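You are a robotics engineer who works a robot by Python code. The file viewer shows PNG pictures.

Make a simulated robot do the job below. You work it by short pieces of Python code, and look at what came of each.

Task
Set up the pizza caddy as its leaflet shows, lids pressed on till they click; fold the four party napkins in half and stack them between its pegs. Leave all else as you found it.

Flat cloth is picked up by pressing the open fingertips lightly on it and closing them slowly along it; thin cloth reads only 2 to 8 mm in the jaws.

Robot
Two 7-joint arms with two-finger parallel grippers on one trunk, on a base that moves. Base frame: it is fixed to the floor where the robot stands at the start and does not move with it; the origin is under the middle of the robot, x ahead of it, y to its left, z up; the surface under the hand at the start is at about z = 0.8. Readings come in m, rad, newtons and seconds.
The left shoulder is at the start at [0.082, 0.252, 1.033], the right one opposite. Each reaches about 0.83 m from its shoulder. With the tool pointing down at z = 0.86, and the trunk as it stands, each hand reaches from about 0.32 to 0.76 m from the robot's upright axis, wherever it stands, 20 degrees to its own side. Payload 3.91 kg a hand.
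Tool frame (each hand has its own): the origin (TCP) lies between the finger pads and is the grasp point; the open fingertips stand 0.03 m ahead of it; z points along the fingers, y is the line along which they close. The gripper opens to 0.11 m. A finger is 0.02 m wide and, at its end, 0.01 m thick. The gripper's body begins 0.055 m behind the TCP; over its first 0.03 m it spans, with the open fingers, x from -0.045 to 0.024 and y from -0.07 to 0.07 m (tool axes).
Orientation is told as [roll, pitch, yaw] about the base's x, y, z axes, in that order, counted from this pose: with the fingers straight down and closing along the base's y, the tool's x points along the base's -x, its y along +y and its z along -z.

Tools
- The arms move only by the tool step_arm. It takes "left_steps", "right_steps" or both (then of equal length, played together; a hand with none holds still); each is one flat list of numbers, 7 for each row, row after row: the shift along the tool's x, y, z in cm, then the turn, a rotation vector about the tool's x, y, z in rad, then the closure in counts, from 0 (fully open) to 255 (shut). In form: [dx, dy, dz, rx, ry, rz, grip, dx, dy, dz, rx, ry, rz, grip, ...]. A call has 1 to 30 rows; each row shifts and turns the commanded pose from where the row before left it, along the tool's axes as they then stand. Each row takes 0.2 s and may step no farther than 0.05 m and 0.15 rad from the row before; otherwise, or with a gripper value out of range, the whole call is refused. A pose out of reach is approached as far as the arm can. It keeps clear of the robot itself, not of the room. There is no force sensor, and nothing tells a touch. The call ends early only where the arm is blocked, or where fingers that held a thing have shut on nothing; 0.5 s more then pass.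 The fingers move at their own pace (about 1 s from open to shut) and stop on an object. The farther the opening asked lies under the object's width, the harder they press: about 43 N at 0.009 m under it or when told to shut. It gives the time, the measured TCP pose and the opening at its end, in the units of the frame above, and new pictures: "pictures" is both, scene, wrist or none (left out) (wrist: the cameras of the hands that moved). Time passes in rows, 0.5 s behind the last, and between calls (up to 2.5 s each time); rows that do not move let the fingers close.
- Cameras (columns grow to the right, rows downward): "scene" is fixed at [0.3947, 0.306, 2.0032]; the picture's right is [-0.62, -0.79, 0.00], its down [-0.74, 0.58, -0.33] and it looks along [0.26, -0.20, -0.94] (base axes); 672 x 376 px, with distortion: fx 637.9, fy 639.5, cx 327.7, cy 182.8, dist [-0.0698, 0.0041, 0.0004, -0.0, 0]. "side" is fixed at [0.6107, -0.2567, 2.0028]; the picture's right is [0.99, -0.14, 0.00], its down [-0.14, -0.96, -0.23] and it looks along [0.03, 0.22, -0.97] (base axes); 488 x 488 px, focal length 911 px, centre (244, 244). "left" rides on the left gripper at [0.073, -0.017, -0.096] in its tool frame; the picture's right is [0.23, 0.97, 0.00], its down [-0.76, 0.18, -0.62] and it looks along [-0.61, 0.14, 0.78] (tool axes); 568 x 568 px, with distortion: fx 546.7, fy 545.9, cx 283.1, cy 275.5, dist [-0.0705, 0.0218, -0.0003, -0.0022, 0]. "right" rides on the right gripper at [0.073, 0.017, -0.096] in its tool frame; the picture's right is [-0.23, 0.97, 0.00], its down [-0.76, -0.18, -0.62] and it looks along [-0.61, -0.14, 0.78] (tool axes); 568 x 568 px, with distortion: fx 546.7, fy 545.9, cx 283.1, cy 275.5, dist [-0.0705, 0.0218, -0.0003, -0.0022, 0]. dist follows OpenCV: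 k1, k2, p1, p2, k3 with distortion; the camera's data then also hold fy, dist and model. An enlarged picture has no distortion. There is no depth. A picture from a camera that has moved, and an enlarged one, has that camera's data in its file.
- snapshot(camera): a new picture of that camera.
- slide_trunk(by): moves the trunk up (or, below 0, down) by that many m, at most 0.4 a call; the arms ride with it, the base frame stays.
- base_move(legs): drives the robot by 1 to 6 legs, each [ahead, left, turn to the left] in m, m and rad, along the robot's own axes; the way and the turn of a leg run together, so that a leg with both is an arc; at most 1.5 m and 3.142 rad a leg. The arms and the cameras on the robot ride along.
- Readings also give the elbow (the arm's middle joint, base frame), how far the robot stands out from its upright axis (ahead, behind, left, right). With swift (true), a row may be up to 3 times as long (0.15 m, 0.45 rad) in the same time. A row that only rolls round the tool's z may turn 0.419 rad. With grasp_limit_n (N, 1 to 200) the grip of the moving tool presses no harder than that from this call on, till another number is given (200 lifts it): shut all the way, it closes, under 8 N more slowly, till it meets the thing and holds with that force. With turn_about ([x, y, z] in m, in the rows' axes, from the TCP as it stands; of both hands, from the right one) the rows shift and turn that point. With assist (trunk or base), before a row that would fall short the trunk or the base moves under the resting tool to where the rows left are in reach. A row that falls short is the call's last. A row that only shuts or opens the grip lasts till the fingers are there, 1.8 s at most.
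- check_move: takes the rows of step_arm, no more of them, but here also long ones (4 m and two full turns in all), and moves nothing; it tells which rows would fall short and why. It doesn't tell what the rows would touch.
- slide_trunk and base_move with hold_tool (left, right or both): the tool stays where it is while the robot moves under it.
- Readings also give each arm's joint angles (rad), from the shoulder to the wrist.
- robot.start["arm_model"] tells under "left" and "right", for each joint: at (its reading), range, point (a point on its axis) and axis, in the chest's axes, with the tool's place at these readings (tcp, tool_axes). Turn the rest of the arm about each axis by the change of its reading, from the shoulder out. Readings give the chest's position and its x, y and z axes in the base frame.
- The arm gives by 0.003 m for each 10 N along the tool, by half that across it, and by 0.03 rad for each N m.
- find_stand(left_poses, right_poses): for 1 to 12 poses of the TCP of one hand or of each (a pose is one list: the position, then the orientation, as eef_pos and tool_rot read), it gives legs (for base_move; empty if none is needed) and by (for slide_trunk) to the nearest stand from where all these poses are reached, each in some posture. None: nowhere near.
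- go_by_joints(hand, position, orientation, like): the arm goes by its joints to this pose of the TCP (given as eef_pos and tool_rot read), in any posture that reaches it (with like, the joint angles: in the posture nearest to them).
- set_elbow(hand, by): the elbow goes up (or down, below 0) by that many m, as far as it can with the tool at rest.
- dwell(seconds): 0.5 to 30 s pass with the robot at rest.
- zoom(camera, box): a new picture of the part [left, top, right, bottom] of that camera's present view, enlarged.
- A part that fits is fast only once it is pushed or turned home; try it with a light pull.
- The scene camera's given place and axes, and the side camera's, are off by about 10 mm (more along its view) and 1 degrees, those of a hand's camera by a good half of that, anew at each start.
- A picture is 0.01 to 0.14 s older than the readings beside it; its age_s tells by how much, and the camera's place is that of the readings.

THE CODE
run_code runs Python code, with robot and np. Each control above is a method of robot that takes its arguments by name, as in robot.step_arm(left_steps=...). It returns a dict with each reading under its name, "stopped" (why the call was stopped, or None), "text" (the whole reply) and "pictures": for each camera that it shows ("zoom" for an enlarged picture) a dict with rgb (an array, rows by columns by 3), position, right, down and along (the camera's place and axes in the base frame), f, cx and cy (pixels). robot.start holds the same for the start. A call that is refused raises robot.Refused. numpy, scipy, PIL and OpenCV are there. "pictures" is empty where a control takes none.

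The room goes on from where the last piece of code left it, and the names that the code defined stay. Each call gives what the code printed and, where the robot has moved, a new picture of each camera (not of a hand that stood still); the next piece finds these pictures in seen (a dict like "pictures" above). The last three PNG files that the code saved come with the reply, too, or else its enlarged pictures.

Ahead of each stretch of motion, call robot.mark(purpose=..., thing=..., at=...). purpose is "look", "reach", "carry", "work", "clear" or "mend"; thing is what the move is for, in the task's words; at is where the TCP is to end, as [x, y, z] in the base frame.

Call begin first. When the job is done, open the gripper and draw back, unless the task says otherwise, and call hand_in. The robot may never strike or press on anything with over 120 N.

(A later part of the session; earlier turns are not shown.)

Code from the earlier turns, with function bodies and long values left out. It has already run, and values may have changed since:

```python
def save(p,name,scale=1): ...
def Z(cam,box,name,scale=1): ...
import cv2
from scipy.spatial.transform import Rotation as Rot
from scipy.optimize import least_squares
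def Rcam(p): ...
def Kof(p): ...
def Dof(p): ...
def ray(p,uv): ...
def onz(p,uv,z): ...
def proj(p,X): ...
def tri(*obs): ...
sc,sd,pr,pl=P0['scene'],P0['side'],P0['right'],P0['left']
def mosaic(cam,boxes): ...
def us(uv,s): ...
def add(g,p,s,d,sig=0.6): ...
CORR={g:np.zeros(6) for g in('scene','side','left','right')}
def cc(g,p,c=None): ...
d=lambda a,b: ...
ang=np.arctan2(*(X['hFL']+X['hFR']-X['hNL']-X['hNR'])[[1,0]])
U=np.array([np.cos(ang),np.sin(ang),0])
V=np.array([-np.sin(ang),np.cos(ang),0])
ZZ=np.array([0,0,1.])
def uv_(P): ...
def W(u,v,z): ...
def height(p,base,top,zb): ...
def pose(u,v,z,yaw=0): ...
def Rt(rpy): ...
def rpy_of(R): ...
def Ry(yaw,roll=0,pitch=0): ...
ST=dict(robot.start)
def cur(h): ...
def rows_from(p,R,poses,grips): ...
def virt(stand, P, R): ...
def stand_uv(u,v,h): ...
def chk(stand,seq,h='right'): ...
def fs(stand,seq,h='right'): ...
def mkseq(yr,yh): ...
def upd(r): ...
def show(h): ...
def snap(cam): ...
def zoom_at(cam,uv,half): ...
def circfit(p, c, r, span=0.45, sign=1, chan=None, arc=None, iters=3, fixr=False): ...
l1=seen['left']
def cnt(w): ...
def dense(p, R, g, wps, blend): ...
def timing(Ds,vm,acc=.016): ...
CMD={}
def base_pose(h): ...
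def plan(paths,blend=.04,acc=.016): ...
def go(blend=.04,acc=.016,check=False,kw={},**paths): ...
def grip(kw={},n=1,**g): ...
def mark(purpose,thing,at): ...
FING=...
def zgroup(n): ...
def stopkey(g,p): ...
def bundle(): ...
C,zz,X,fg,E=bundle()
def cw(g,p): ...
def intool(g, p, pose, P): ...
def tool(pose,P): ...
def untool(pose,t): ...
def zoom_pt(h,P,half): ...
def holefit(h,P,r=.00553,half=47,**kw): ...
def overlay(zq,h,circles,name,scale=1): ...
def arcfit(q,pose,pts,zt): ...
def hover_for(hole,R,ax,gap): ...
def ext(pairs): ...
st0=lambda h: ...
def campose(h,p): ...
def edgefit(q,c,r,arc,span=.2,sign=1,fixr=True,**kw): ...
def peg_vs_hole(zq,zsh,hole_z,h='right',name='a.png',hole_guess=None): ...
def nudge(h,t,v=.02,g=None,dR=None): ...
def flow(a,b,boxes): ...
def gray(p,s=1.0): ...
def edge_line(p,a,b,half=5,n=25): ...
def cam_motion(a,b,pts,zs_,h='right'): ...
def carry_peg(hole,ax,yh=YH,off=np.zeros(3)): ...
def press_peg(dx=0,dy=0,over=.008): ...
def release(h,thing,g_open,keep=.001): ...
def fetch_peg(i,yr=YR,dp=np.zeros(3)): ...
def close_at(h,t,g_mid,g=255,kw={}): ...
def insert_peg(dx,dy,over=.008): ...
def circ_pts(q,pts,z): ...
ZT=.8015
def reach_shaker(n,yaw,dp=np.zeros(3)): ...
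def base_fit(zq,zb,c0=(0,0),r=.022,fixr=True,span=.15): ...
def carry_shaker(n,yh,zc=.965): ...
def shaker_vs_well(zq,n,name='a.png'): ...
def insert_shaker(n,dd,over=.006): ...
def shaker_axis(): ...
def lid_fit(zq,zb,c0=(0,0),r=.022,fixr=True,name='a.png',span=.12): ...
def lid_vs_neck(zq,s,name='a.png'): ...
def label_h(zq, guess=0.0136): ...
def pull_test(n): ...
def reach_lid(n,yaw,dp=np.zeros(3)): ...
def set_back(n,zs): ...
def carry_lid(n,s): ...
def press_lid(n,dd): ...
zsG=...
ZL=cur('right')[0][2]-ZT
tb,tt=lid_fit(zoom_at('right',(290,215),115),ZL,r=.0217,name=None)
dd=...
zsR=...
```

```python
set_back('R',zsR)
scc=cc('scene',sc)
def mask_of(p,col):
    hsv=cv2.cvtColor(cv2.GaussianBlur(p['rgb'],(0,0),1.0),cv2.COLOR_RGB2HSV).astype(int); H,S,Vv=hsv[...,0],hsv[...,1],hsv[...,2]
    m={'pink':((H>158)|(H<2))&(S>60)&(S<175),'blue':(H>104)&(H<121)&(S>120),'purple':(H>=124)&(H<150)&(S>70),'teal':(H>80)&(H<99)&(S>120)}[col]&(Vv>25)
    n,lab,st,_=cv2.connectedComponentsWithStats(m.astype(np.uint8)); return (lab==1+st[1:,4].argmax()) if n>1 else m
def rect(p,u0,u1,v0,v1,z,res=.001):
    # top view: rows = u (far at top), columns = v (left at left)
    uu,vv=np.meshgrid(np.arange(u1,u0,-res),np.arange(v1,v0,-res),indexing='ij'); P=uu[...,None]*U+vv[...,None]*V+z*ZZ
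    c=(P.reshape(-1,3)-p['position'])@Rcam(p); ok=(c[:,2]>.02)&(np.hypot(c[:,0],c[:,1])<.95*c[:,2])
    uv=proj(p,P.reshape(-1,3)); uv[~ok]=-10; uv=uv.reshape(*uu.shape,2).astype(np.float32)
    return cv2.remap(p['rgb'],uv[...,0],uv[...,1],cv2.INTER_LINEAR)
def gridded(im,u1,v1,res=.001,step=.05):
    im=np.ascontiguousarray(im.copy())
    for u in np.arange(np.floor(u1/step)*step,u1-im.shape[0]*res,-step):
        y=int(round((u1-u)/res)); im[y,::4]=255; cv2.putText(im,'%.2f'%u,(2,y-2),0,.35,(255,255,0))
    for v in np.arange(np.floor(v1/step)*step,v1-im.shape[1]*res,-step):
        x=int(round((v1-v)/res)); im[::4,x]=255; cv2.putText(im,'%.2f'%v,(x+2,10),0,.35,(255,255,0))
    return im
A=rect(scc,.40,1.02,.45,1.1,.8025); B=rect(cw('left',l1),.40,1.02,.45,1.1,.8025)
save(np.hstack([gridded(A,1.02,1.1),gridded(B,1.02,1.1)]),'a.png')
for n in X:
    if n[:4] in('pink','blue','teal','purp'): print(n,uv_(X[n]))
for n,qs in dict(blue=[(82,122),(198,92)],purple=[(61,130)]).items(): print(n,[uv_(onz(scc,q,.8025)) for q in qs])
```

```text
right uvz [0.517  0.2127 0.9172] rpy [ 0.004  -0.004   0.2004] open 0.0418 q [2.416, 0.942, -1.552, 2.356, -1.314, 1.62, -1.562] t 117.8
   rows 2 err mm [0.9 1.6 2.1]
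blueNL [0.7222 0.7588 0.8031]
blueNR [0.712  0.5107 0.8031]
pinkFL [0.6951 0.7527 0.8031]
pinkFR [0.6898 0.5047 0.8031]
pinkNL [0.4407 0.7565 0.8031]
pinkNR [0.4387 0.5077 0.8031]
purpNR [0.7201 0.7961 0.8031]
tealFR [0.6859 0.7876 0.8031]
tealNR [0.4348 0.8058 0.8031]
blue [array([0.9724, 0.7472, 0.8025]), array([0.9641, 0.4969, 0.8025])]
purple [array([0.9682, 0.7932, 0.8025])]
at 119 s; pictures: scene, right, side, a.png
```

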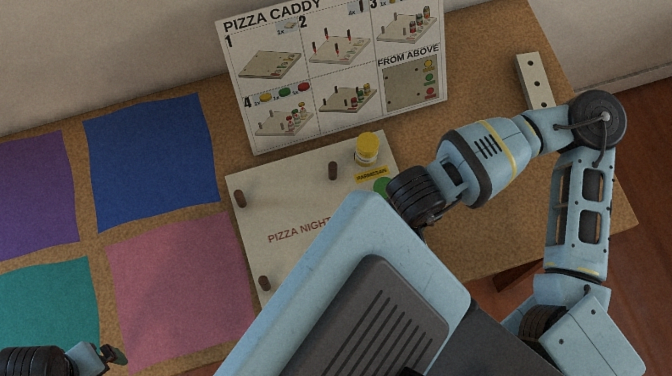

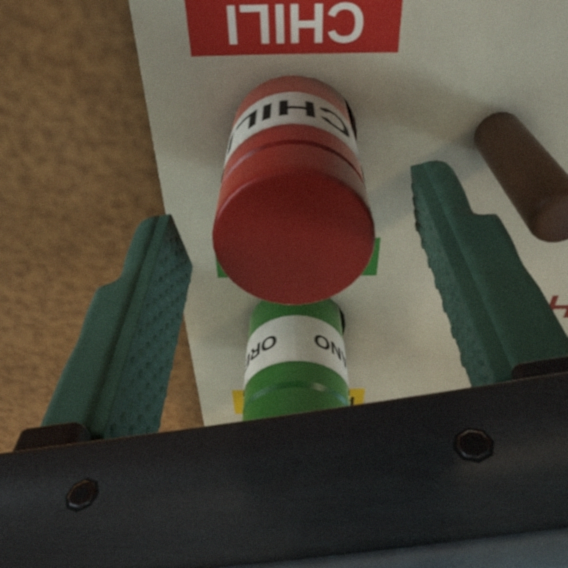

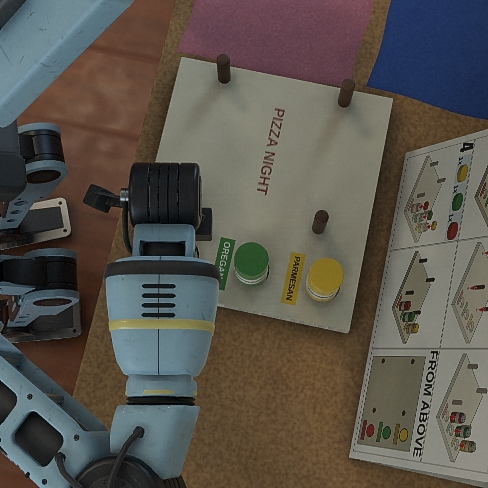

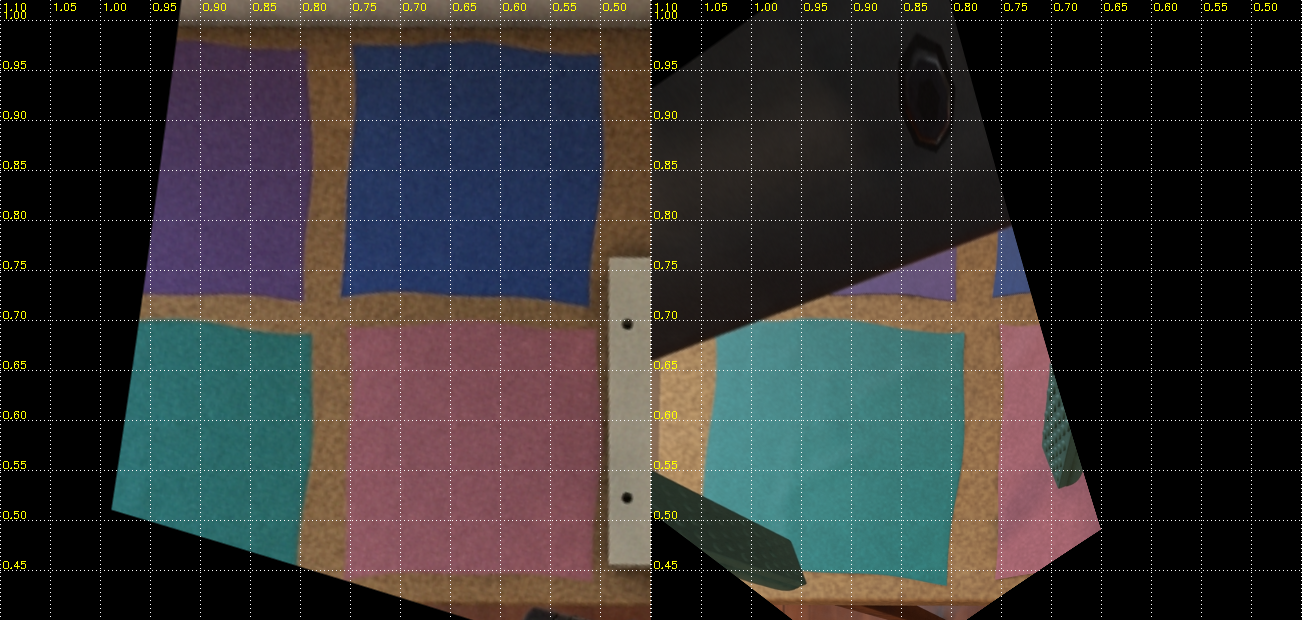

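```python
def Rtilt(yaw,t):  # tool at table yaw, body leaning to +v by t
    return Rot.from_rotvec(-t*U).as_matrix()@Ry(yaw)
def tcp(tip,R): return np.array(tip)-R@[0,0,.03]
BAY=(.6015,.3815); ZBD=.829; D=.107
def lay_tips(s,z0):
    return [(BAY[1]-s*.05,1.005,0),(BAY[1]-s*.05,z0+.10,.15*s),(BAY[1]+s*.0,z0+.06,.35*s),(BAY[1]+s*.03,z0+.014,.45*s)]
def lay_seq(s,z0,u,yaw): return [(tcp(W(u,v,z),Rtilt(yaw,t)),Rtilt(yaw,t)) for v,z,t in lay_tips(s,z0)]
def chk2(stand,L,Rr):
    kw={}
    for h,seq in(('left',L),('right',Rr)):
        ps=[virt(stand,*s) for s in seq]; kw[h+'_steps']=rows_from(*cur(h),ps,[200]*len(ps))
    return robot.check_move(**kw)['text']
print(ST['robot x, y, heading'],uv_(np.r_[ST['robot x, y, heading'][:2],0]))
print('CCW placing (left near)')
for st_ in[(.10,.20,.36),(.10,.15,.36),(.13,.16,.36),(.12,.12,.5),(.15,.1,.6),(.09,.25,.25)]:
    L=lay_seq(1,ZBD,BAY[0]-D,0); Rr=lay_seq(1,ZBD,BAY[0]+D,0)
    pre=[(W(.45,.62,1.0)+W(st_[0]-.1,st_[1]-.27,0),Ry(.2))]; preR=[(W(.62,.2,1.0)+W(st_[0]-.1,st_[1]-.27,0),Ry(.2))]
    print(st_,chk2(stand_uv(*st_),pre+L,preR+Rr)[:330])
```

```text
[0.1882, 0.219, 0.004] [0.0989 0.2713 0.    ]
CCW placing (left near)
(0.1, 0.2, 0.36) left hand would fall short: row 2, 3, 4 (row 2: joint 2 at its end (1 is at the shoulder); short by 0.137 m and 0.14 rad; another posture of the arm reaches the last pose; with assist the robot looks for a place from which the rows are in reach)
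right hand would fall short: row 4, 5 (row 4: the arm would meet the robot's body; s
(0.1, 0.15, 0.36) left hand would fall short: row 2, 3, 4 (row 2: joint 2 at its end (1 is at the shoulder); short by 0.091 m and 0.105 rad; another posture of the arm reaches the last pose; with assist the robot looks for a place from which the rows are in reach)
right hand would fall short: row 4, 5 (row 4: the arm would meet the robot's body; 
(0.13, 0.16, 0.36) left hand would fall short: row 2, 3 (row 2: joint 2 at its end (1 is at the shoulder); short by 0.087 m and 0.105 rad; another posture of the arm reaches the last pose; with assist the robot looks for a place from which the rows are in reach)
right hand would fall short: row 4, 5 (row 4: the arm would meet the robot's body; sho
(0.12, 0.12, 0.5) left hand would fall short: row 2, 3, 4 (row 2: joint 2 at its end (1 is at the shoulder); short by 0.133 m and 0.192 rad; another posture of the arm reaches the last pose; with assist the robot looks for a place from which the rows are in reach)
right hand would fall short: row 4, 5 (row 4: the arm would meet the robot's body; 
(0.15, 0.1, 0.6) left hand would fall short: row 1, 2, 3, 4, 5 (row 1: joint 2 at its end (1 is at the shoulder); short by 0.043 m and 0.07 rad; another posture of the arm reaches the last pose; with assist the robot looks for a place from which the rows are in reach)
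right hand would fall short: row 5 (row 5: the arm is stretched; short by 0.03
(0.09, 0.25, 0.25) left hand would fall short: row 2, 3, 4 (row 2: joint 2 at its end (1 is at the shoulder); short by 0.136 m and 0.105 rad; another posture of the arm reaches the last pose; with assist the robot looks for a place from which the rows are in reach)
right hand would fall short: row 4, 5 (row 4: the arm would meet the robot's body;
at 119 s; pictures: scene, side
```

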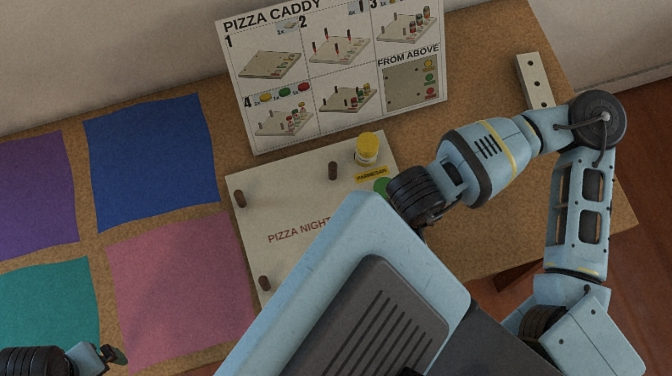

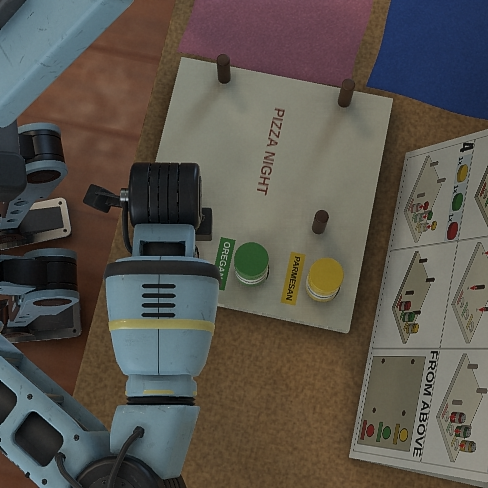

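```python
def fs2(stand,L,Rr):
    kw={h+'_poses':[list(map(float,np.r_[p,rpy_of(R)])) for p,R in [virt(stand,*s) for s in seq]] for h,seq in(('left',L),('right',Rr))}
    return robot.find_stand(**kw)['text'].replace('\n',' ')
for s in(1,-1):
  for st_ in[(.175,.68,-.6),(.2,.6,-.5),(.15,.55,-.3)]:
    print('CW',s,st_,fs2(stand_uv(*st_),lay_seq(s,ZBD,BAY[0]+D,0),lay_seq(s,ZBD,BAY[0]-D,0)))
  for st_ in[(.175,.1,.6),(.15,.2,.3)]:
    print('CCW',s,st_,fs2(stand_uv(*st_),lay_seq(s,ZBD,BAY[0]-D,0),lay_seq(s,ZBD,BAY[0]+D,0)))
for st_ in[(.2,.63,0),(.28,.63,0)]:
    print('blue',st_,fs2(stand_uv(*st_),[(W(.85,.735,z),Ry(-np.pi/2)) for z in(.83,1.03)],[(W(.85,.52,z),Ry(-np.pi/2)) for z in(.83,1.03)]))
```

```text
CW 1 (0.175, 0.68, -0.6) legs: [[0.075, 0.0, 0.0], [0.0, 0.0, -0.262]] by: 0.0
CW 1 (0.2, 0.6, -0.5) legs: [[0.0, 0.0, -0.262]] by: 0.0
CW 1 (0.15, 0.55, -0.3) legs: [[0.075, -0.075, 0.0]] by: 0.1
CCW 1 (0.175, 0.1, 0.6) legs: [[0.075, 0.0, 0.0], [0.0, 0.0, 0.262]] by: 0.1
CCW 1 (0.15, 0.2, 0.3) legs: [[0.075, 0.15, 0.0]] by: 0.1
CW -1 (0.175, 0.68, -0.6) legs: [[0.075, 0.0, 0.0], [0.0, 0.0, -0.262]] by: 0.0
CW -1 (0.2, 0.6, -0.5) legs: [[0.0, 0.0, -0.262]] by: 0.0
CW -1 (0.15, 0.55, -0.3) legs: [[0.075, -0.15, 0.0]] by: 0.1
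CCW -1 (0.175, 0.1, 0.6) legs: [[0.075, 0.075, 0.0]] by: 0.1
CCW -1 (0.15, 0.2, 0.3) legs: [[0.075, 0.075, 0.0]] by: 0.1
blue (0.2, 0.63, 0) legs: [[0.15, 0.0, 0.0]] by: 0.0
blue (0.28, 0.63, 0) legs: [[0.075, 0.0, 0.0]] by: 0.0
at 119 s; pictures: scene, side
```

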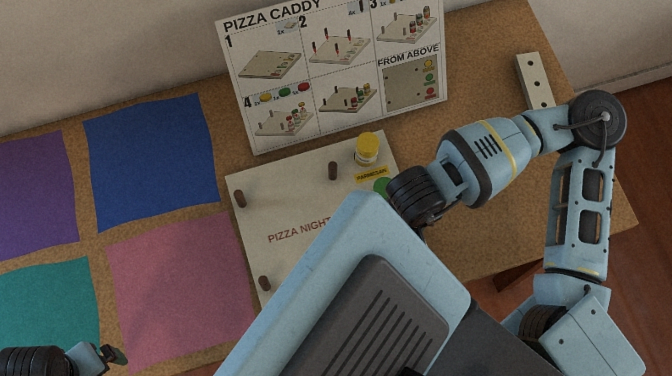

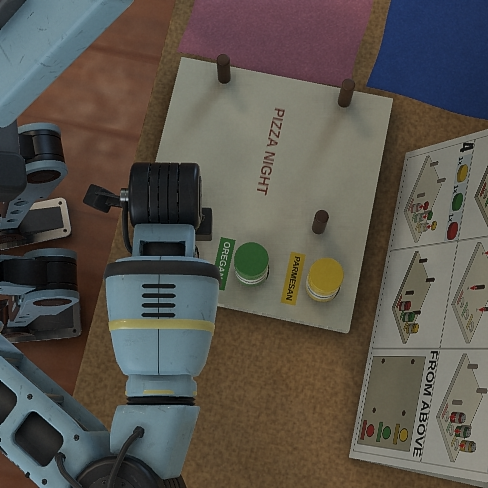

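```python
AM=robot.start['arm_model']
def rodr(a,t):
    K=np.array([[0,-a[2],a[1]],[a[2],0,-a[0]],[-a[1],a[0],0]]); return np.eye(3)+np.sin(t)*K+(1-np.cos(t))*K@K
ARM={h:dict(at=np.array(AM[h]['at']),pt=np.array(AM[h]['point']),ax=np.array(AM[h]['axis'])/np.linalg.norm(AM[h]['axis'],axis=1)[:,None],tcp=np.array(AM[h]['tcp']),R=np.array(AM[h]['tool_axes']).T,lim=np.array(AM[h]['range'])) for h in('left','right')}
def fk(h,q,jac=False):
    A=ARM[h]; R=np.eye(3); t=np.zeros(3); pts=[];axs=[]
    for i in range(7):
        pts.append(R@A['pt'][i]+t); axs.append(R@A['ax'][i])
        Ri=rodr(A['ax'][i],q[i]-A['at'][i]); t=t+R@(A['pt'][i]-Ri@A['pt'][i]); R=R@Ri
    p=R@A['tcp']+t; pts=np.array(pts); axs=np.array(axs)
    if jac: return p,R@A['R'],pts,np.vstack([np.cross(axs,p-pts).T,axs.T])
    return p,R@A['R'],pts
def chest_now(): return np.array(ST['chest position']),np.array(ST['chest axes']).T
cp,cR=chest_now()
for h in('left','right'):
    p,R,_=fk(h,ST[h+'_joint angles']); print(h,cp+cR@p,cur(h)[0],np.abs(cR@R-cur(h)[1]).max())
qr=np.array(robot.start['right_joint angles'])
for sg in([1,1,1,1,1,1,1],[1,1,-1,1,-1,1,-1],[1,1,-1,1,-1,-1,-1],[1,1,1,1,1,-1,1]):
    p,R,_=fk('left',qr*sg); print(sg,p,R[:,2],R[:,0])
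print(ARM['right']['tcp'],ARM['right']['R'][:,2],ARM['right']['R'][:,0])
```

```text
left [0.6733 0.572  0.9912] [0.673  0.572  0.9912] 0.0016607018439558402
right [0.5591 0.0172 0.9166] [0.5591 0.017  0.9163] 0.0023673444916243735
[1, 1, 1, 1, 1, 1, 1] [0.3378 0.089  0.1888] [ 0.562  -0.0006 -0.8271] [-0.8271  0.0037 -0.562 ]
[1, 1, -1, 1, -1, 1, -1] [ 0.1762  0.6222 -0.0426] [ 0.6512 -0.2942 -0.6996] [-0.591  -0.775  -0.2242]
[1, 1, -1, 1, -1, -1, -1] [-0.0465  0.6941  0.2516] [-0.5211  0.0836  0.8494] [-0.7549 -0.5097 -0.4129]
[1, 1, 1, 1, 1, -1, 1] [0.1206 0.1426 0.491 ] [-0.5812  0.2822  0.7633] [-0.8031 -0.3509 -0.4817]
[ 0.3375 -0.0886  0.1889] [ 0.5627  0.0005 -0.8266] [-0.8266 -0.0052 -0.5627]
at 119 s; pictures: none, as the robot has not moved
```

```python
def ik(h,p,R,q0,marg=.35,wq=.003):
    A=ARM[h]; lo,hi=A['lim'].T; q0=np.array(q0,float)
    def f(q):
        pp,RR,pts=fk(h,q)
        return np.r_[(pp-p)*30,Rot.from_matrix(RR@R.T).as_rotvec()*8,.08*np.maximum(0,marg-(q-lo))/marg,.08*np.maximum(0,marg-(hi-q))/marg,wq*(q-q0)]
    s=least_squares(f,np.clip(q0,lo+.01,hi-.01),bounds=(lo,hi),max_nfev=60); q=s.x
    return q,np.linalg.norm(s.fun[:3])/30,np.minimum(q-lo,hi-q)
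def chest_at(stand,x,z,pitch):
    M=Rot.from_euler('z',stand[2]).as_matrix(); return np.array([stand[0],stand[1],0])+M@[x,0,z],M@Rot.from_euler('y',pitch).as_matrix()
def evalseq(h,stand,ch,seq,q0,verbose=False):
    cp,cR=chest_at(stand,*ch); worst=(9,0,0); emax=0; qs=[]
    for k,(P,R) in enumerate(seq):
        q0,e,m=ik(h,cR.T@(P-cp),cR.T@R,q0); emax=max(emax,e); qs.append(q0)
        if m.min()<worst[0]: worst=(round(m.min(),2),'j%d'%(m.argmin()+1),k)
        if verbose: print('   ',q0.round(2),round(e,4),'elbow',uv_(cp+cR@fk(h,q0)[2][3]).round(2))
    return worst,round(emax,4),qs
for ch,qq in(((.065,1.0445,.592),2.4),((.04,1.1445,.35),1.8),((.0,1.2445,.05),1.2)):
    print('chest',ch); q0=[qq,.6,-1.5,1.6,-1.3,1.6,-1.7]
    for st_ in[(.2,.6,-.6),(.25,.6,-.6),(.25,.65,-.8)]:
        print('  place',st_,[evalseq(h,stand_uv(*st_),ch,lay_seq(s,ZBD,BAY[0]+d,0),q0)[:2] for s in(1,-1) for h,d in(('left',D),('right',-D))])
    for st_ in[(.22,.63,0),(.3,.63,0)]:
        print('  blue',st_,evalseq('left',stand_uv(*st_),ch,[(W(.85,.735,z),Ry(np.pi/2)) for z in(.83,1.03)],q0)[:2],evalseq('right',stand_uv(*st_),ch,[(W(.85,.52,z),Ry(-np.pi/2)) for z in(.83,1.03)],q0)[:2])
```

```text
chest (0.065, 1.0445, 0.592)
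  place (0.2, 0.6, -0.6) [((np.float64(0.33), 'j6', 0), np.float64(0.0)), ((np.float64(0.29), 'j2', 3), np.float64(0.0)), ((np.float64(0.3), 'j6', 0), np.float64(0.0)), ((np.float64(0.35), 'j6', 0), np.float64(0.0))]
  place (0.25, 0.6, -0.6) [((np.float64(0.33), 'j6', 0), np.float64(0.0)), ((np.float64(0.29), 'j4', 1), np.float64(0.0)), ((np.float64(0.31), 'j6', 0), np.float64(0.0)), ((np.float64(0.25), 'j4', 2), np.float64(0.0))]
  place (0.25, 0.65, -0.8) [((np.float64(0.3), 'j4', 3), np.float64(0.0)), ((np.float64(0.31), 'j2', 3), np.float64(0.0)), ((np.float64(0.28), 'j6', 0), np.float64(0.0)), ((np.float64(0.35), 'j6', 0), np.float64(0.0))]
  blue (0.22, 0.63, 0) ((np.float64(0.34), 'j6', 1), np.float64(0.0)) ((np.float64(0.34), 'j6', 1), np.float64(0.0))
  blue (0.3, 0.63, 0) ((np.float64(0.33), 'j6', 1), np.float64(0.0)) ((np.float64(0.33), 'j6', 1), np.float64(0.0))
chest (0.04, 1.1445, 0.35)
  place (0.2, 0.6, -0.6) [((np.float64(0.35), 'j6', 0), np.float64(0.0)), ((np.float64(0.29), 'j2', 3), np.float64(0.0)), ((np.float64(0.3), 'j2', 3), np.float64(0.0)), ((np.float64(0.35), 'j6', 0), np.float64(0.0))]
  place (0.25, 0.6, -0.6) [((np.float64(0.35), 'j6', 0), np.float64(0.0)), ((np.float64(0.29), 'j4', 1), np.float64(0.0)), ((np.float64(0.33), 'j2', 3), np.float64(0.0)), ((np.float64(0.3), 'j4', 1), np.float64(0.0))]
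  place (0.25, 0.65, -0.8) [((np.float64(0.35), 'j6', 0), np.float64(0.0)), ((np.float64(0.3), 'j2', 3), np.float64(0.0)), ((np.float64(0.35), 'j6', 3), np.float64(0.0)), ((np.float64(0.35), 'j7', 3), np.float64(0.0))]
  blue (0.22, 0.63, 0) ((np.float64(0.35), 'j6', 1), np.float64(0.0)) ((np.float64(0.35), 'j6', 1), np.float64(0.0))
  blue (0.3, 0.63, 0) ((np.float64(0.35), 'j6', 1), np.float64(0.0)) ((np.float64(0.35), 'j6', 1), np.float64(0.0))
chest (0.0, 1.2445, 0.05)
  place (0.2, 0.6, -0.6) [((np.float64(0.44), 'j6', 0), np.float64(0.0)), ((np.float64(0.32), 'j2', 3), np.float64(0.0)), ((np.float64(0.12), 'j2', 3), np.float64(0.0216)), ((np.float64(0.31), 'j7', 3), np.float64(0.0))]
  place (0.25, 0.6, -0.6) [((np.float64(0.43), 'j6', 0), np.float64(0.0)), ((np.float64(0.35), 'j6', 3), np.float64(0.0)), ((np.float64(0.06), 'j2', 3), np.float64(0.0054)), ((np.float64(0.35), 'j6', 0), np.float64(0.0))]
  place (0.25, 0.65, -0.8) [((np.float64(0.43), 'j6', 0), np.float64(0.0)), ((np.float64(0.35), 'j6', 3), np.float64(0.0)), ((np.float64(0.18), 'j4', 3), np.float64(0.0032)), ((np.float64(0.1), 'j7', 3), np.float64(0.0001))]
  blue (0.22, 0.63, 0) ((np.float64(0.16), 'j4', 0), np.float64(0.0163)) ((np.float64(0.16), 'j4', 0), np.float64(0.0155))
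  blue (0.3, 0.63, 0) ((np.float64(0.43), 'j6', 1), np.float64(0.0)) ((np.float64(0.39), 'j6', 1), np.float64(0.0))
at 119 s; pictures: none, as the robot has not moved
```

```python
p,R=CMD['right']; t=np.r_[p[:2],.975]; mark('clear','red lid',t); go(right=[(t,R)])
mark('reach','party napkins',t)
r=upd(robot.slide_trunk(by=.12,hold_tool='both')); print(r['text']); CMD.clear()
```

```text
right uvz [0.5172 0.2124 0.9748] rpy [-0.005   0.002   0.2014] open 0.0658 q [2.525, 0.916, -1.484, 2.283, -1.155, 1.709, -1.578] t 119.7
   rows 4 err mm [ 1.1  1.3 -0.2]
time_s: 122.1
left_eef_pos: [0.673, 0.5715, 0.9902]
left_tool_rot: [0.002, 0.0, -0.003]
left_opening: 0.1099
left_joint angles: [-0.335, 2.239, 0.621, 1.845, 1.955, -1.197, 0.644]
left_elbow: [0.4239, 0.7239, 1.2817]
right_eef_pos: [0.5592, 0.0166, 0.9741]
right_tool_rot: [-0.002, 0.003, -0.161]
right_opening: 0.0658
right_joint angles: [2.206, 0.925, -1.703, 2.313, -1.478, 1.508, -1.604]
right_elbow: [0.472, -0.2791, 1.1811]
trunk travel left (down, up): [-0.41, 0.104]
robot x, y, heading: [0.1882, 0.219, 0.004]
stands out: [0.54, 0.29, 0.58, 0.57]
chest position: [0.2328, 0.2213, 1.1535]
chest axes: [[0.8985, 0.0, -0.4391], [0.0, 1.0, 0.0], [0.4391, 0.0, 0.8985]]
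at 122 s; pictures: scene, right, side
```

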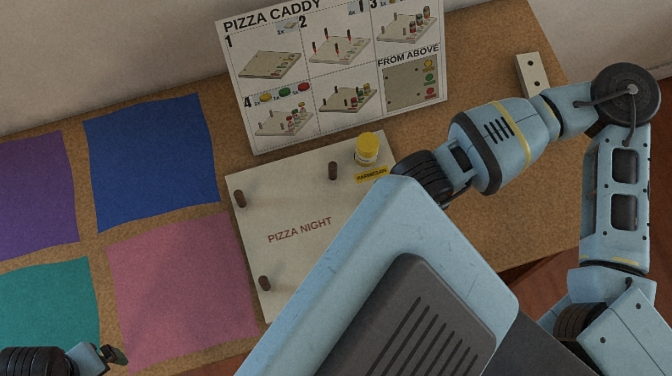

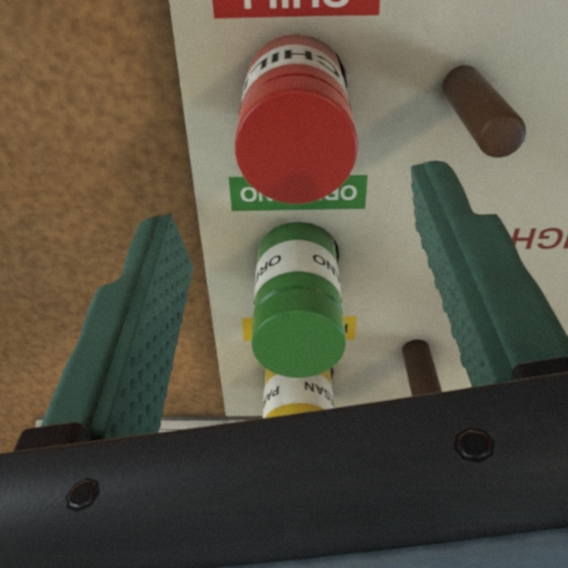

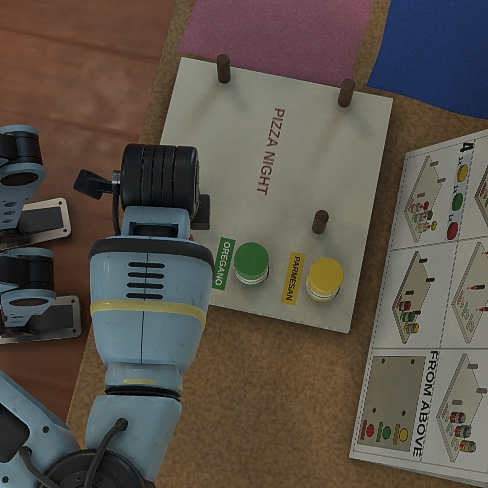

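```python
import re
def short(t): return re.sub(r' \(1 is at the shoulder\)|; with assist[^)]*|hand would fall short|; another posture of the arm reaches the last pose','',t).replace('\n',' | ')
def mirror(P,R):
    x0,y0,t0=ST['robot x, y, heading']; M=Rot.from_euler('z',t0).as_matrix(); S=M@np.diag([1.,-1,1])@M.T; o=np.array([x0,y0,0])
    return o+S@(P-o),S@R@np.diag([1.,-1,1])
def chk1(h,stand,seq,asright=False):
    ps=[virt(stand,*s) for s in seq]
    if asright: ps=[mirror(*s) for s in ps]; h='right'
    return short(robot.check_move(**{h+'_steps':rows_from(*cur(h),ps,[200]*len(ps))})['text'])
for st_ in[(.2,.6,-.6),(.22,.62,-.7),(.18,.55,-.45),(.24,.66,-.85)]:
  for s in(1,-1):
    S=stand_uv(*st_); L=lay_seq(s,ZBD,BAY[0]+D,0); Rr=lay_seq(s,ZBD,BAY[0]-D,0)
    print(st_,s,'L:',chk1('left',S,L),'\n      Lmirror:',chk1('left',S,L,True),'\n      R:',chk1('right',S,Rr))
```

```text
(0.2, 0.6, -0.6) 1 L: left : row 1, 2, 3 (row 1: joint 2 at its end; short by 0.105 m and 0.209 rad) 
      Lmirror: every row is in reach 
      R: every row is in reach
(0.2, 0.6, -0.6) -1 L: left : row 2, 3, 4 (row 2: joint 2 at its end; short by 0.073 m and 0.14 rad) 
      Lmirror: every row is in reach 
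      R: every row is in reach
(0.22, 0.62, -0.7) 1 L: left : row 1, 2 (row 1: joint 2 at its end; short by 0.074 m and 0.192 rad) 
      Lmirror: every row is in reach 
      R: every row is in reach
(0.22, 0.62, -0.7) -1 L: left : row 3, 4 (row 3: joint 2 at its end; short by 0.07 m and 0.209 rad) 
      Lmirror: every row is in reach 
      R: every row is in reach
(0.18, 0.55, -0.45) 1 L: left : row 1, 2, 3 (row 1: joint 2 at its end; short by 0.134 m and 0.175 rad) 
      Lmirror: every row is in reach 
      R: every row is in reach
(0.18, 0.55, -0.45) -1 L: left : row 1, 2, 3, 4 (row 1: joint 2 at its end; short by 0.031 m and 0.052 rad) 
      Lmirror: every row is in reach 
      R: every row is in reach
(0.24, 0.66, -0.85) 1 L: left : row 1, 2 (row 1: joint 2 at its end; short by 0.036 m and 0.122 rad) 
      Lmirror: every row is in reach 
      R: every row is in reach
(0.24, 0.66, -0.85) -1 L: left : row 3, 4 (row 3: joint 1, 2 at its end; short by 0.043 m and 0.122 rad) 
      Lmirror: every row is in reach 
      R: every row is in reach
at 122 s; pictures: scene, side
```

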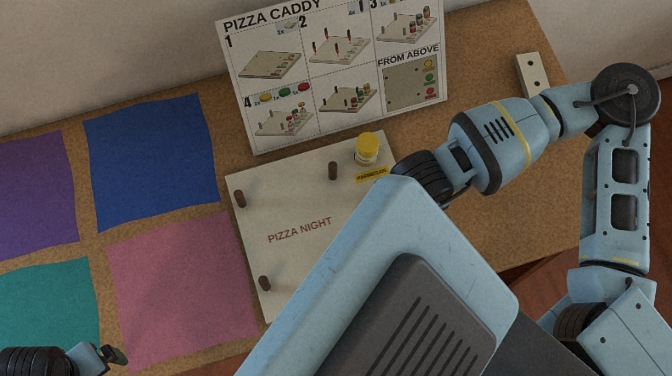

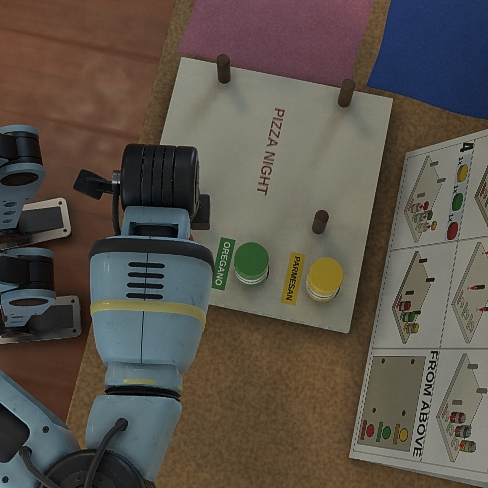

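```python
PLACE=(.20,.61,-.62); PINK=(.17,.86,-.62); YP=-np.pi
NAP={'pink':(W(.5725+D,.629,0),W(.5725-D,.632,0))}
S=stand_uv(*PINK); cp,cR=chest_now()
PL,RL=virt(S,NAP['pink'][0]+[0,0,.98],Ry(YP)); PR,RR=virt(S,NAP['pink'][1]+[0,0,.98],Ry(YP))
print(uv_(PL),uv_(PR))
for seed in([2.1,.5,-1.6,1.6,1.7,-1.5,-1.5],[2.3,.6,-1.9,1.6,1.9,-1.4,-1.5]):
    qL,e,m=ik('left',cR.T@(PL-cp),cR.T@RL,seed); print(qL,e,m.min(),'elbow',cp+cR@fk('left',qL)[2][3])
qL,e,m=ik('left',cR.T@(PL-cp),cR.T@RL,[2.1,.5,-1.6,1.6,1.7,-1.5,-1.5])
q0=np.array(ST['left_joint angles'])
for t in np.linspace(0,1,6):
    p,R,pts=fk('left',q0+(qL-q0)*t); print(uv_(cp+cR@p),(cR@R)[:,2].round(2),'elbow',uv_(cp+cR@pts[3]))
lc=cw('left',l1); print('leg foot',uv_(onz(lc,(385,8),0)),'floor',[uv_(onz(lc,u,0)).round(2) for u in[(566,2),(566,230),(450,2)]],'beyond table',uv_(onz(lc,(500,440),.3)))
# right arm turning to the pre-grasp, and laying with the cameras turned to the far side
p,R=cur('right'); print(short(robot.check_move(right_steps=rows_from(p,R,[((p+PR)/2,Rot.from_euler('z',-1.15).as_matrix()@R),(PR,RR),(PR-[0,0,.15],RR),(PR+[0,0,.06],RR)],[120]*4))['text']))
```

```text
[0.5732 0.5679 0.98  ] [0.4523 0.3913 0.98  ]
[ 2.1252  0.4312 -1.6405  1.5104  1.663  -1.5484 -1.4425] 5.231840909317262e-09 0.45869425858817015 elbow [0.5643 0.5852 1.174 ]
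[ 2.294   0.4008 -1.8887  1.5104  1.8347 -1.3817 -1.4727] 5.4863171542629533e-08 0.6254624663025627 elbow [0.5594 0.5769 1.22  ]
[0.4281 0.7724 0.9908] [ 0.  0. -1.] elbow [0.1417 0.8268 1.2822]
[0.3318 0.8997 0.9967] [ 0.09 -0.09 -0.99] elbow [0.0118 0.8477 1.2367]
[0.317  0.8919 0.9199] [ 0.11 -0.34 -0.93] elbow [-0.018   0.8536  1.1241]
[0.4122 0.7884 0.8751] [-0.   -0.53 -0.85] elbow [0.0702 0.8488 1.0404]
[0.5157 0.6539 0.909 ] [-0.14 -0.42 -0.9 ] elbow [0.2142 0.8189 1.0582]
[0.5733 0.5679 0.98  ] [ 0. -0. -1.] elbow [0.3217 0.7466 1.174 ]
leg foot [0.4539 1.0166 0.    ] floor [array([0.25, 1.29, 0.  ]), array([0.58, 1.7 , 0.  ]), array([0.38, 1.11, 0.  ])] beyond table [1.0124 1.8217 0.3   ]
every row is in reach
at 122 s; pictures: scene, side
```

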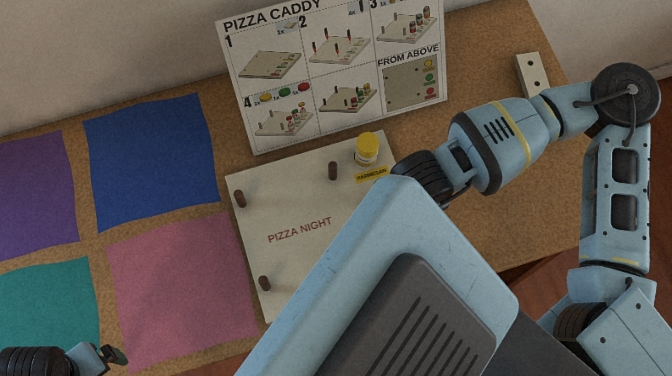

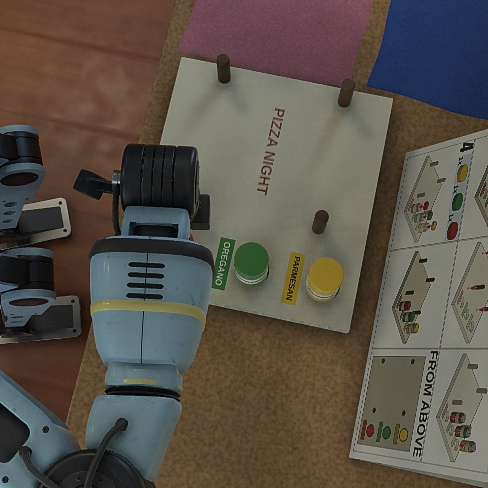

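```python
mark('reach','pink napkin',PL)
try:
    r=upd(robot.go_by_joints(hand='left',position=list(map(float,PL)),orientation=list(map(float,rpy_of(RL))),like=[2.25,.41,-1.82,1.51,1.79,-1.43,-1.46])); print(r['text'])
except robot.Refused as e: print('refused',e)
```

```text
time_s: 128.7
left_eef_pos: [0.7368, 0.3293, 0.98]
left_tool_rot: [-0.002, 0.003, -2.52]
left_opening: 0.1099
left_joint angles: [2.201, 0.419, -1.763, 1.508, 1.738, -1.468, -1.456]
left_elbow: [0.5621, 0.5821, 1.1969]
right_eef_pos: [0.5593, 0.0166, 0.9748]
right_tool_rot: [-0.002, 0.003, -0.161]
right_opening: 0.0658
right_joint angles: [2.201, 0.923, -1.707, 2.313, -1.482, 1.506, -1.604]
right_elbow: [0.4719, -0.278, 1.183]
trunk travel left (down, up): [-0.41, 0.104]
robot x, y, heading: [0.1882, 0.219, 0.004]
stands out: [0.62, 0.29, 0.43, 0.57]
chest position: [0.2321, 0.2211, 1.1557]
chest axes: [[0.9001, 0.0, -0.4357], [0.0, 1.0, -0.0001], [0.4357, 0.0001, 0.9001]]
at 129 s; pictures: scene, left, side
```

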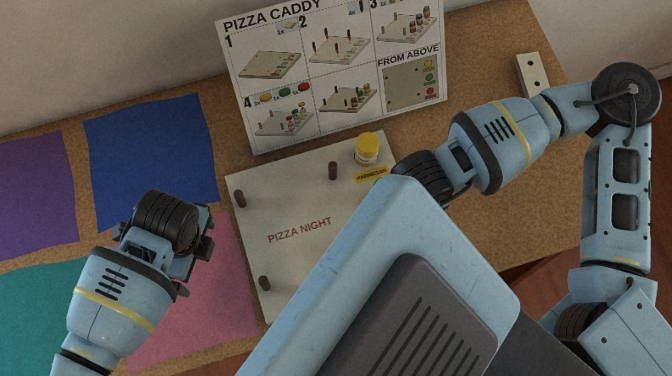

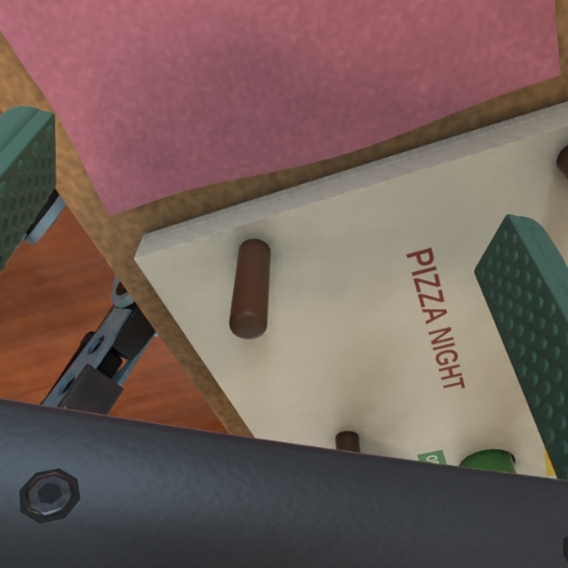

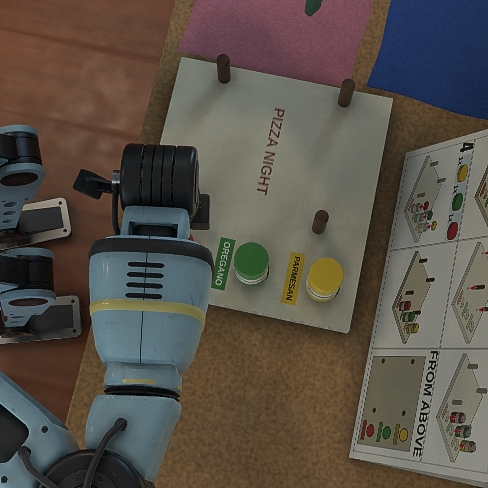

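```python
l2=seen['left']; poseL2=cur('left')
la=zoom_at('left',(48,150),48); lb=zoom_at('left',(500,245),48); save(np.hstack([la['rgb'],lb['rgb']]),'a.png')
def chk2(stand,L,Rr,pre=None):
    kw={}
    for i,(h,seq) in enumerate((('left',L),('right',Rr))):
        ps=(pre[i] if pre else [])+[virt(stand,*s) for s in seq]; kw[h+'_steps']=rows_from(*cur(h),ps,[200]*len(ps))
    return short(robot.check_move(**kw)['text'])
p,R=cur('right'); pre=([cur('left')]*2,[((p+PR)/2,Rot.from_euler('z',-1.15).as_matrix()@R),(PR,RR)])
print('pick',chk2(stand_uv(*PINK),*[[(P+[0,0,z],Ry(YP)) for z in(.83,1.04)] for P in NAP['pink']],pre))
for s in(1,-1): print('lay',s,chk2(stand_uv(*PLACE),lay_seq(s,ZBD,BAY[0]+D,YP),lay_seq(s,ZBD,BAY[0]-D,YP),pre))
```

```text
pick every row is in reach
lay 1 every row is in reach
lay -1 every row is in reach
at 129 s; pictures: scene, side, a.png
```

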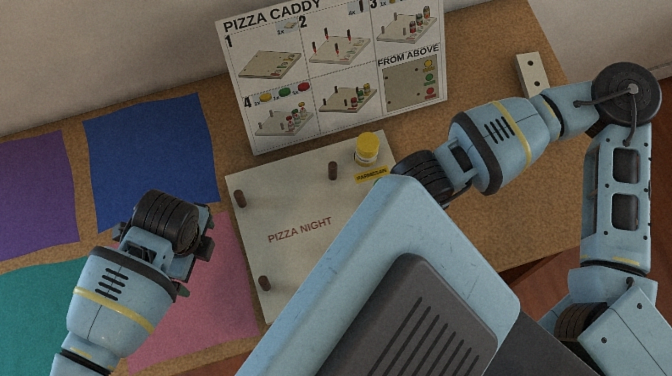

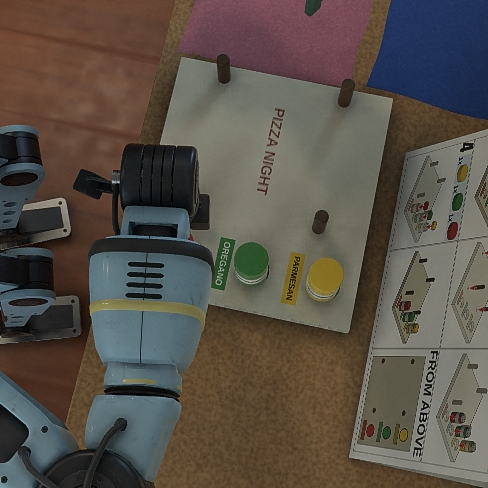

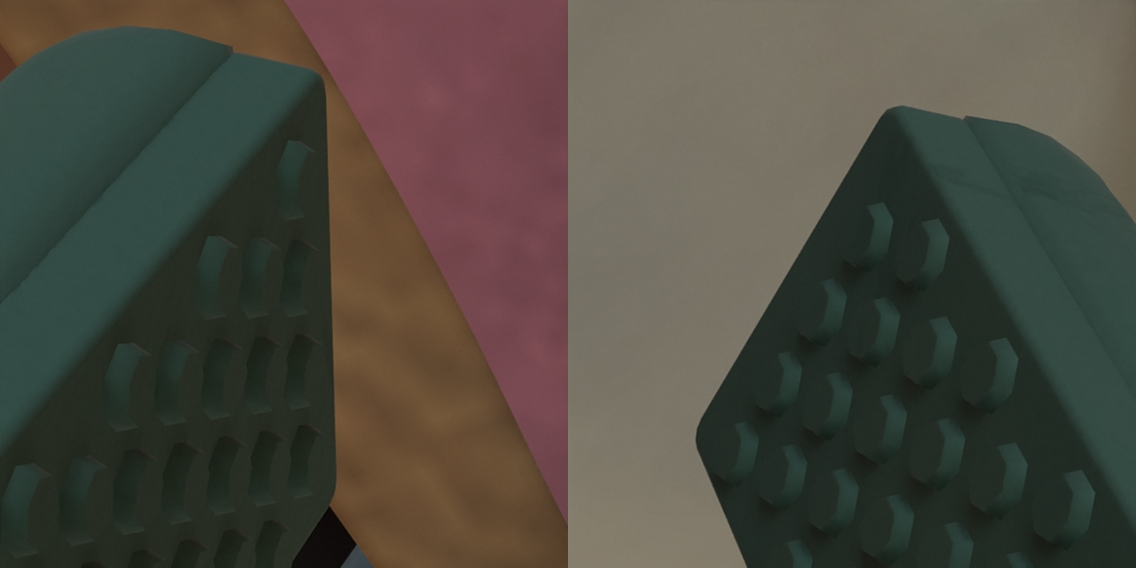

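```python
FING+=[('left',la,poseL2,(.01,-.055),(325,71)),('left',la,poseL2,(-.01,-.055),(336,498)),('left',lb,poseL2,(.01,.055),(322,103)),('left',lb,poseL2,(-.01,.055),(124,437))]
add('left',l2,1,dict(pinkNR=(108,215),pinkFR=(561,76),bNL=(134,258)),1.0)
C,zz,X2,fg,E=bundle(); print(C,zz,fg); CORR['left']=C['left']
for k in E: print(k[0],np.round(k[1:],2),E[k])
print({n:uv_(X2[n]-X[n]) for n in('hFL','pinkNR','tealNR')})
WOPEN=.06
mark('reach','pink napkin',PR)
go(right=[(PR,RR,cnt(WOPEN))],left=[(cur('left')[0],cur('left')[1],cnt(WOPEN))])
def drive(stand,**kw):
    x0,y0,t0=ST['robot x, y, heading']; x,y,t=stand_uv(*stand); th=t-t0
    d=Rot.from_euler('z',-t0).as_matrix()[:2,:2]@[x-x0,y-y0]
    Vm=np.eye(2) if abs(th)<1e-4 else np.array([[np.sin(th),-(1-np.cos(th))],[1-np.cos(th),np.sin(th)]])/th
    a,l=np.linalg.solve(Vm,d); r=upd(robot.base_move(legs=[[float(a),float(l),float(th)]],**kw)); CMD.clear()
    x0,y0,t0=ST['robot x, y, heading']; print('stand',uv_(np.array([x0,y0,0]))[:2],round(t0-ang,3)); show('left'); show('right'); return r
mark('reach','pink napkin',NAP['pink'][1]+[0,0,.98]); r=drive(PINK)
```

```text
rms 0.5716549355892941
{'scene': array([-0.0025,  0.003 ,  0.0049,  0.0218, -0.0026,  0.008 ]), 'side': array([-0.0063,  0.0031, -0.0038,  0.0057, -0.002 ,  0.0079]), 'left': array([-0.0008, -0.0026,  0.0095, -0.007 ,  0.0015, -0.0102]), 'right': array([-0.0015, -0.0017, -0.01  ,  0.0068, -0.0089, -0.0036])} {'zb': np.float64(0.8266605175988969), 'zl': np.float64(0.8135806360255029), 'zn': np.float64(0.8014208550193446), 'zs': np.float64(0.8721663880664369), 'zp': np.float64(0.882785229218652), 'zr': np.float64(0.8242062816836804)} [0.0097 0.0007 0.0298]
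left [0.41 0.33 1.09] [ 0.0007  0.0008 -0.      0.0001  0.0015 -0.0029]
left [0.6  0.55 1.09] [ 0.0006  0.0013 -0.0003 -0.0022  0.0005 -0.0009]
left [0.79 0.38 1.08] [-0.0011  0.0013  0.0006 -0.0019 -0.001  -0.0019]
right [ 0.38 -0.07  1.11] [-0.0004  0.0004  0.0012  0.0002 -0.0002  0.0007]
right [ 0.51 -0.33  1.03] [-0.0009 -0.0004 -0.0003  0.0009 -0.0005 -0.001 ]
right [0.56 0.15 1.11] [-0.0002  0.0005  0.0018  0.0016  0.0003  0.0019]
{'hFL': array([ 0.0023,  0.    , -0.0021]), 'pinkNR': array([ 0.0017,  0.0005, -0.0017]), 'tealNR': array([ 0.0033, -0.0001, -0.0017])}
right uvz [0.4526 0.3908 0.9805] rpy [-0.002  -0.004  -2.1586] open 0.0597 q [2.251, 0.295, -1.717, 2.018, -1.401, 1.407, 1.07] t 133.2
   rows 20 err mm [ 0.3 -0.4  0.5]
left uvz [0.5733 0.5683 0.9802] rpy [ 0.002   0.     -2.1596] open 0.0589 q [2.201, 0.424, -1.758, 1.51, 1.74, -1.468, -1.457] t 133.2
   rows 20 err mm [-0.   0.3  0.2]
stand [0.1732 0.8663] -0.619
left uvz [0.6809 0.6378 0.9803] rpy [0.002  0.     3.1444] open 0.0589 q [2.201, 0.424, -1.758, 1.51, 1.74, -1.468, -1.457] t 139.0
right uvz [0.466  0.6391 0.9802] rpy [0.002  0.005  3.1474] open 0.0597 q [2.251, 0.295, -1.719, 2.025, -1.412, 1.403, 1.077] t 139.0
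at 139 s; pictures: scene, right, left, side
```

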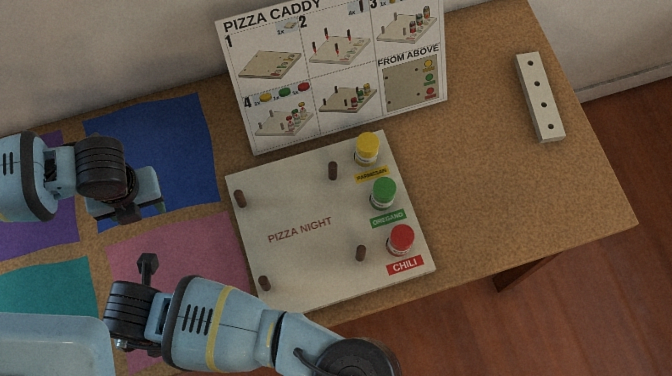

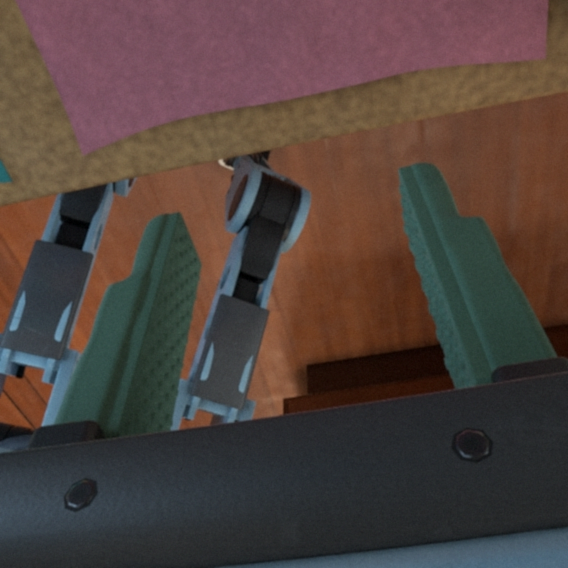

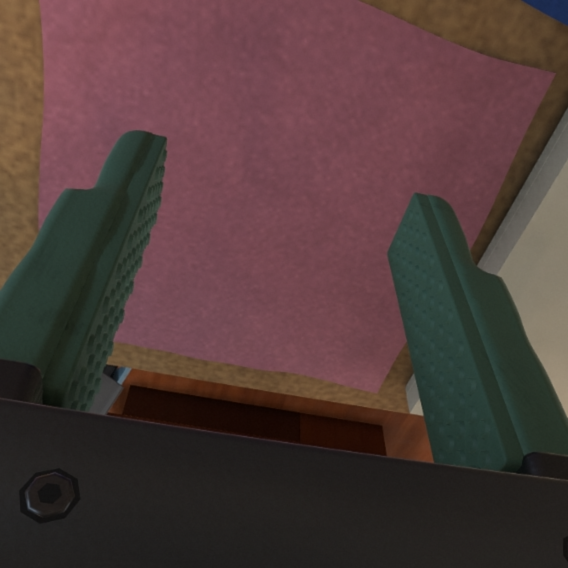

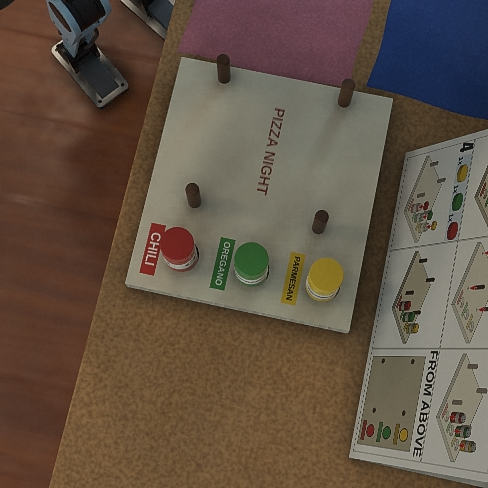

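```python
ql,qr_=cc('left',seen['left']),cc('right',seen['right'])
print('furniture',[uv_(onz(qr_,u,0)).round(2) for u in[(307,365),(284,400),(440,345),(565,325)]],[uv_(onz(ql,u,0)).round(2) for u in[(128,387),(383,425)]])
def outline(q,col,z=.8025):
    m=mask_of(q,col).astype(np.uint8); c=max(cv2.findContours(m,cv2.RETR_EXTERNAL,cv2.CHAIN_APPROX_NONE)[0],key=len)[:,0]
    return np.array([uv_(onz(q,tuple(map(float,u)),z))[:2] for u in c[::3] if 2<u[0]<q['rgb'].shape[1]-3 and 2<u[1]<q['rgb'].shape[0]-3])
print('right sees',[uv_(onz(qr_,u,.8025)) for u in[(84,155),(546,57),(310,95)]])
print('left sees',[uv_(onz(ql,u,.8025)) for u in[(555,73),(378,391),(355,0),(42,20),(37,210)]])
A=rect(ql,.40,.76,.46,.80,.8025,.0007); B=rect(qr_,.40,.76,.46,.80,.8025,.0007)
save(np.hstack([gridded(A,.76,.80,.0007),gridded(B,.76,.80,.0007)]),'a.png')
```

```text
furniture [array([-0.61,  0.82,  0.  ]), array([-0.75,  0.92,  0.  ]), array([-0.61,  0.44,  0.  ]), array([-0.61,  0.1 ,  0.  ])] [array([-0.63,  0.8 ,  0.  ]), array([-0.62, -0.02,  0.  ])]
right sees [array([0.441 , 0.7625, 0.8025]), array([0.4405, 0.5123, 0.8025]), array([0.4461, 0.6327, 0.8025])]
left sees [array([0.6969, 0.5053, 0.8025]), array([0.4487, 0.5069, 0.8025]), array([0.7031, 0.6106, 0.8025]), array([0.6611, 0.7477, 0.8025]), array([0.5535, 0.7527, 0.8025])]
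at 139 s; pictures: a.png
```

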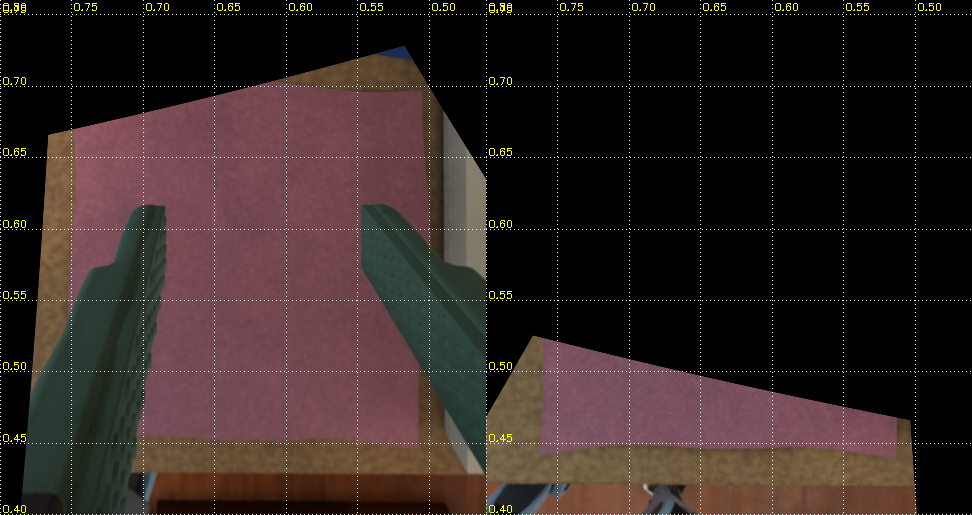

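```python
gL,gR=W(.686,.6275,.830),W(.464,.6365,.830)
yawp=np.arctan2(.6275-.6365,.686-.464)*0.3; RP=Ry(YP+yawp)
mark('reach','pink napkin',gR)
go(left=[(gL+[0,0,.02],RP),(gL,RP,None,.008)],right=[(gR+[0,0,.02],RP),(gR,RP,None,.008)],blend=.005)
```

```text
left uvz [0.6848 0.6271 0.8313] rpy [-0.002   0.      3.1284] open 0.0589 q [1.953, 0.346, -1.859, 1.368, 1.571, -1.255, -1.504] t 140.8
   rows 8 err mm [-1.2 -0.4  1.3]
right uvz [0.464  0.6361 0.8355] rpy [-0.003   0.003   3.1264] open 0.0597 q [2.011, 0.25, -1.943, 1.957, -1.728, 1.223, 1.133] t 140.8
   rows 8 err mm [-0.  -0.4  5.5]
at 141 s; pictures: scene, right, left, side
```

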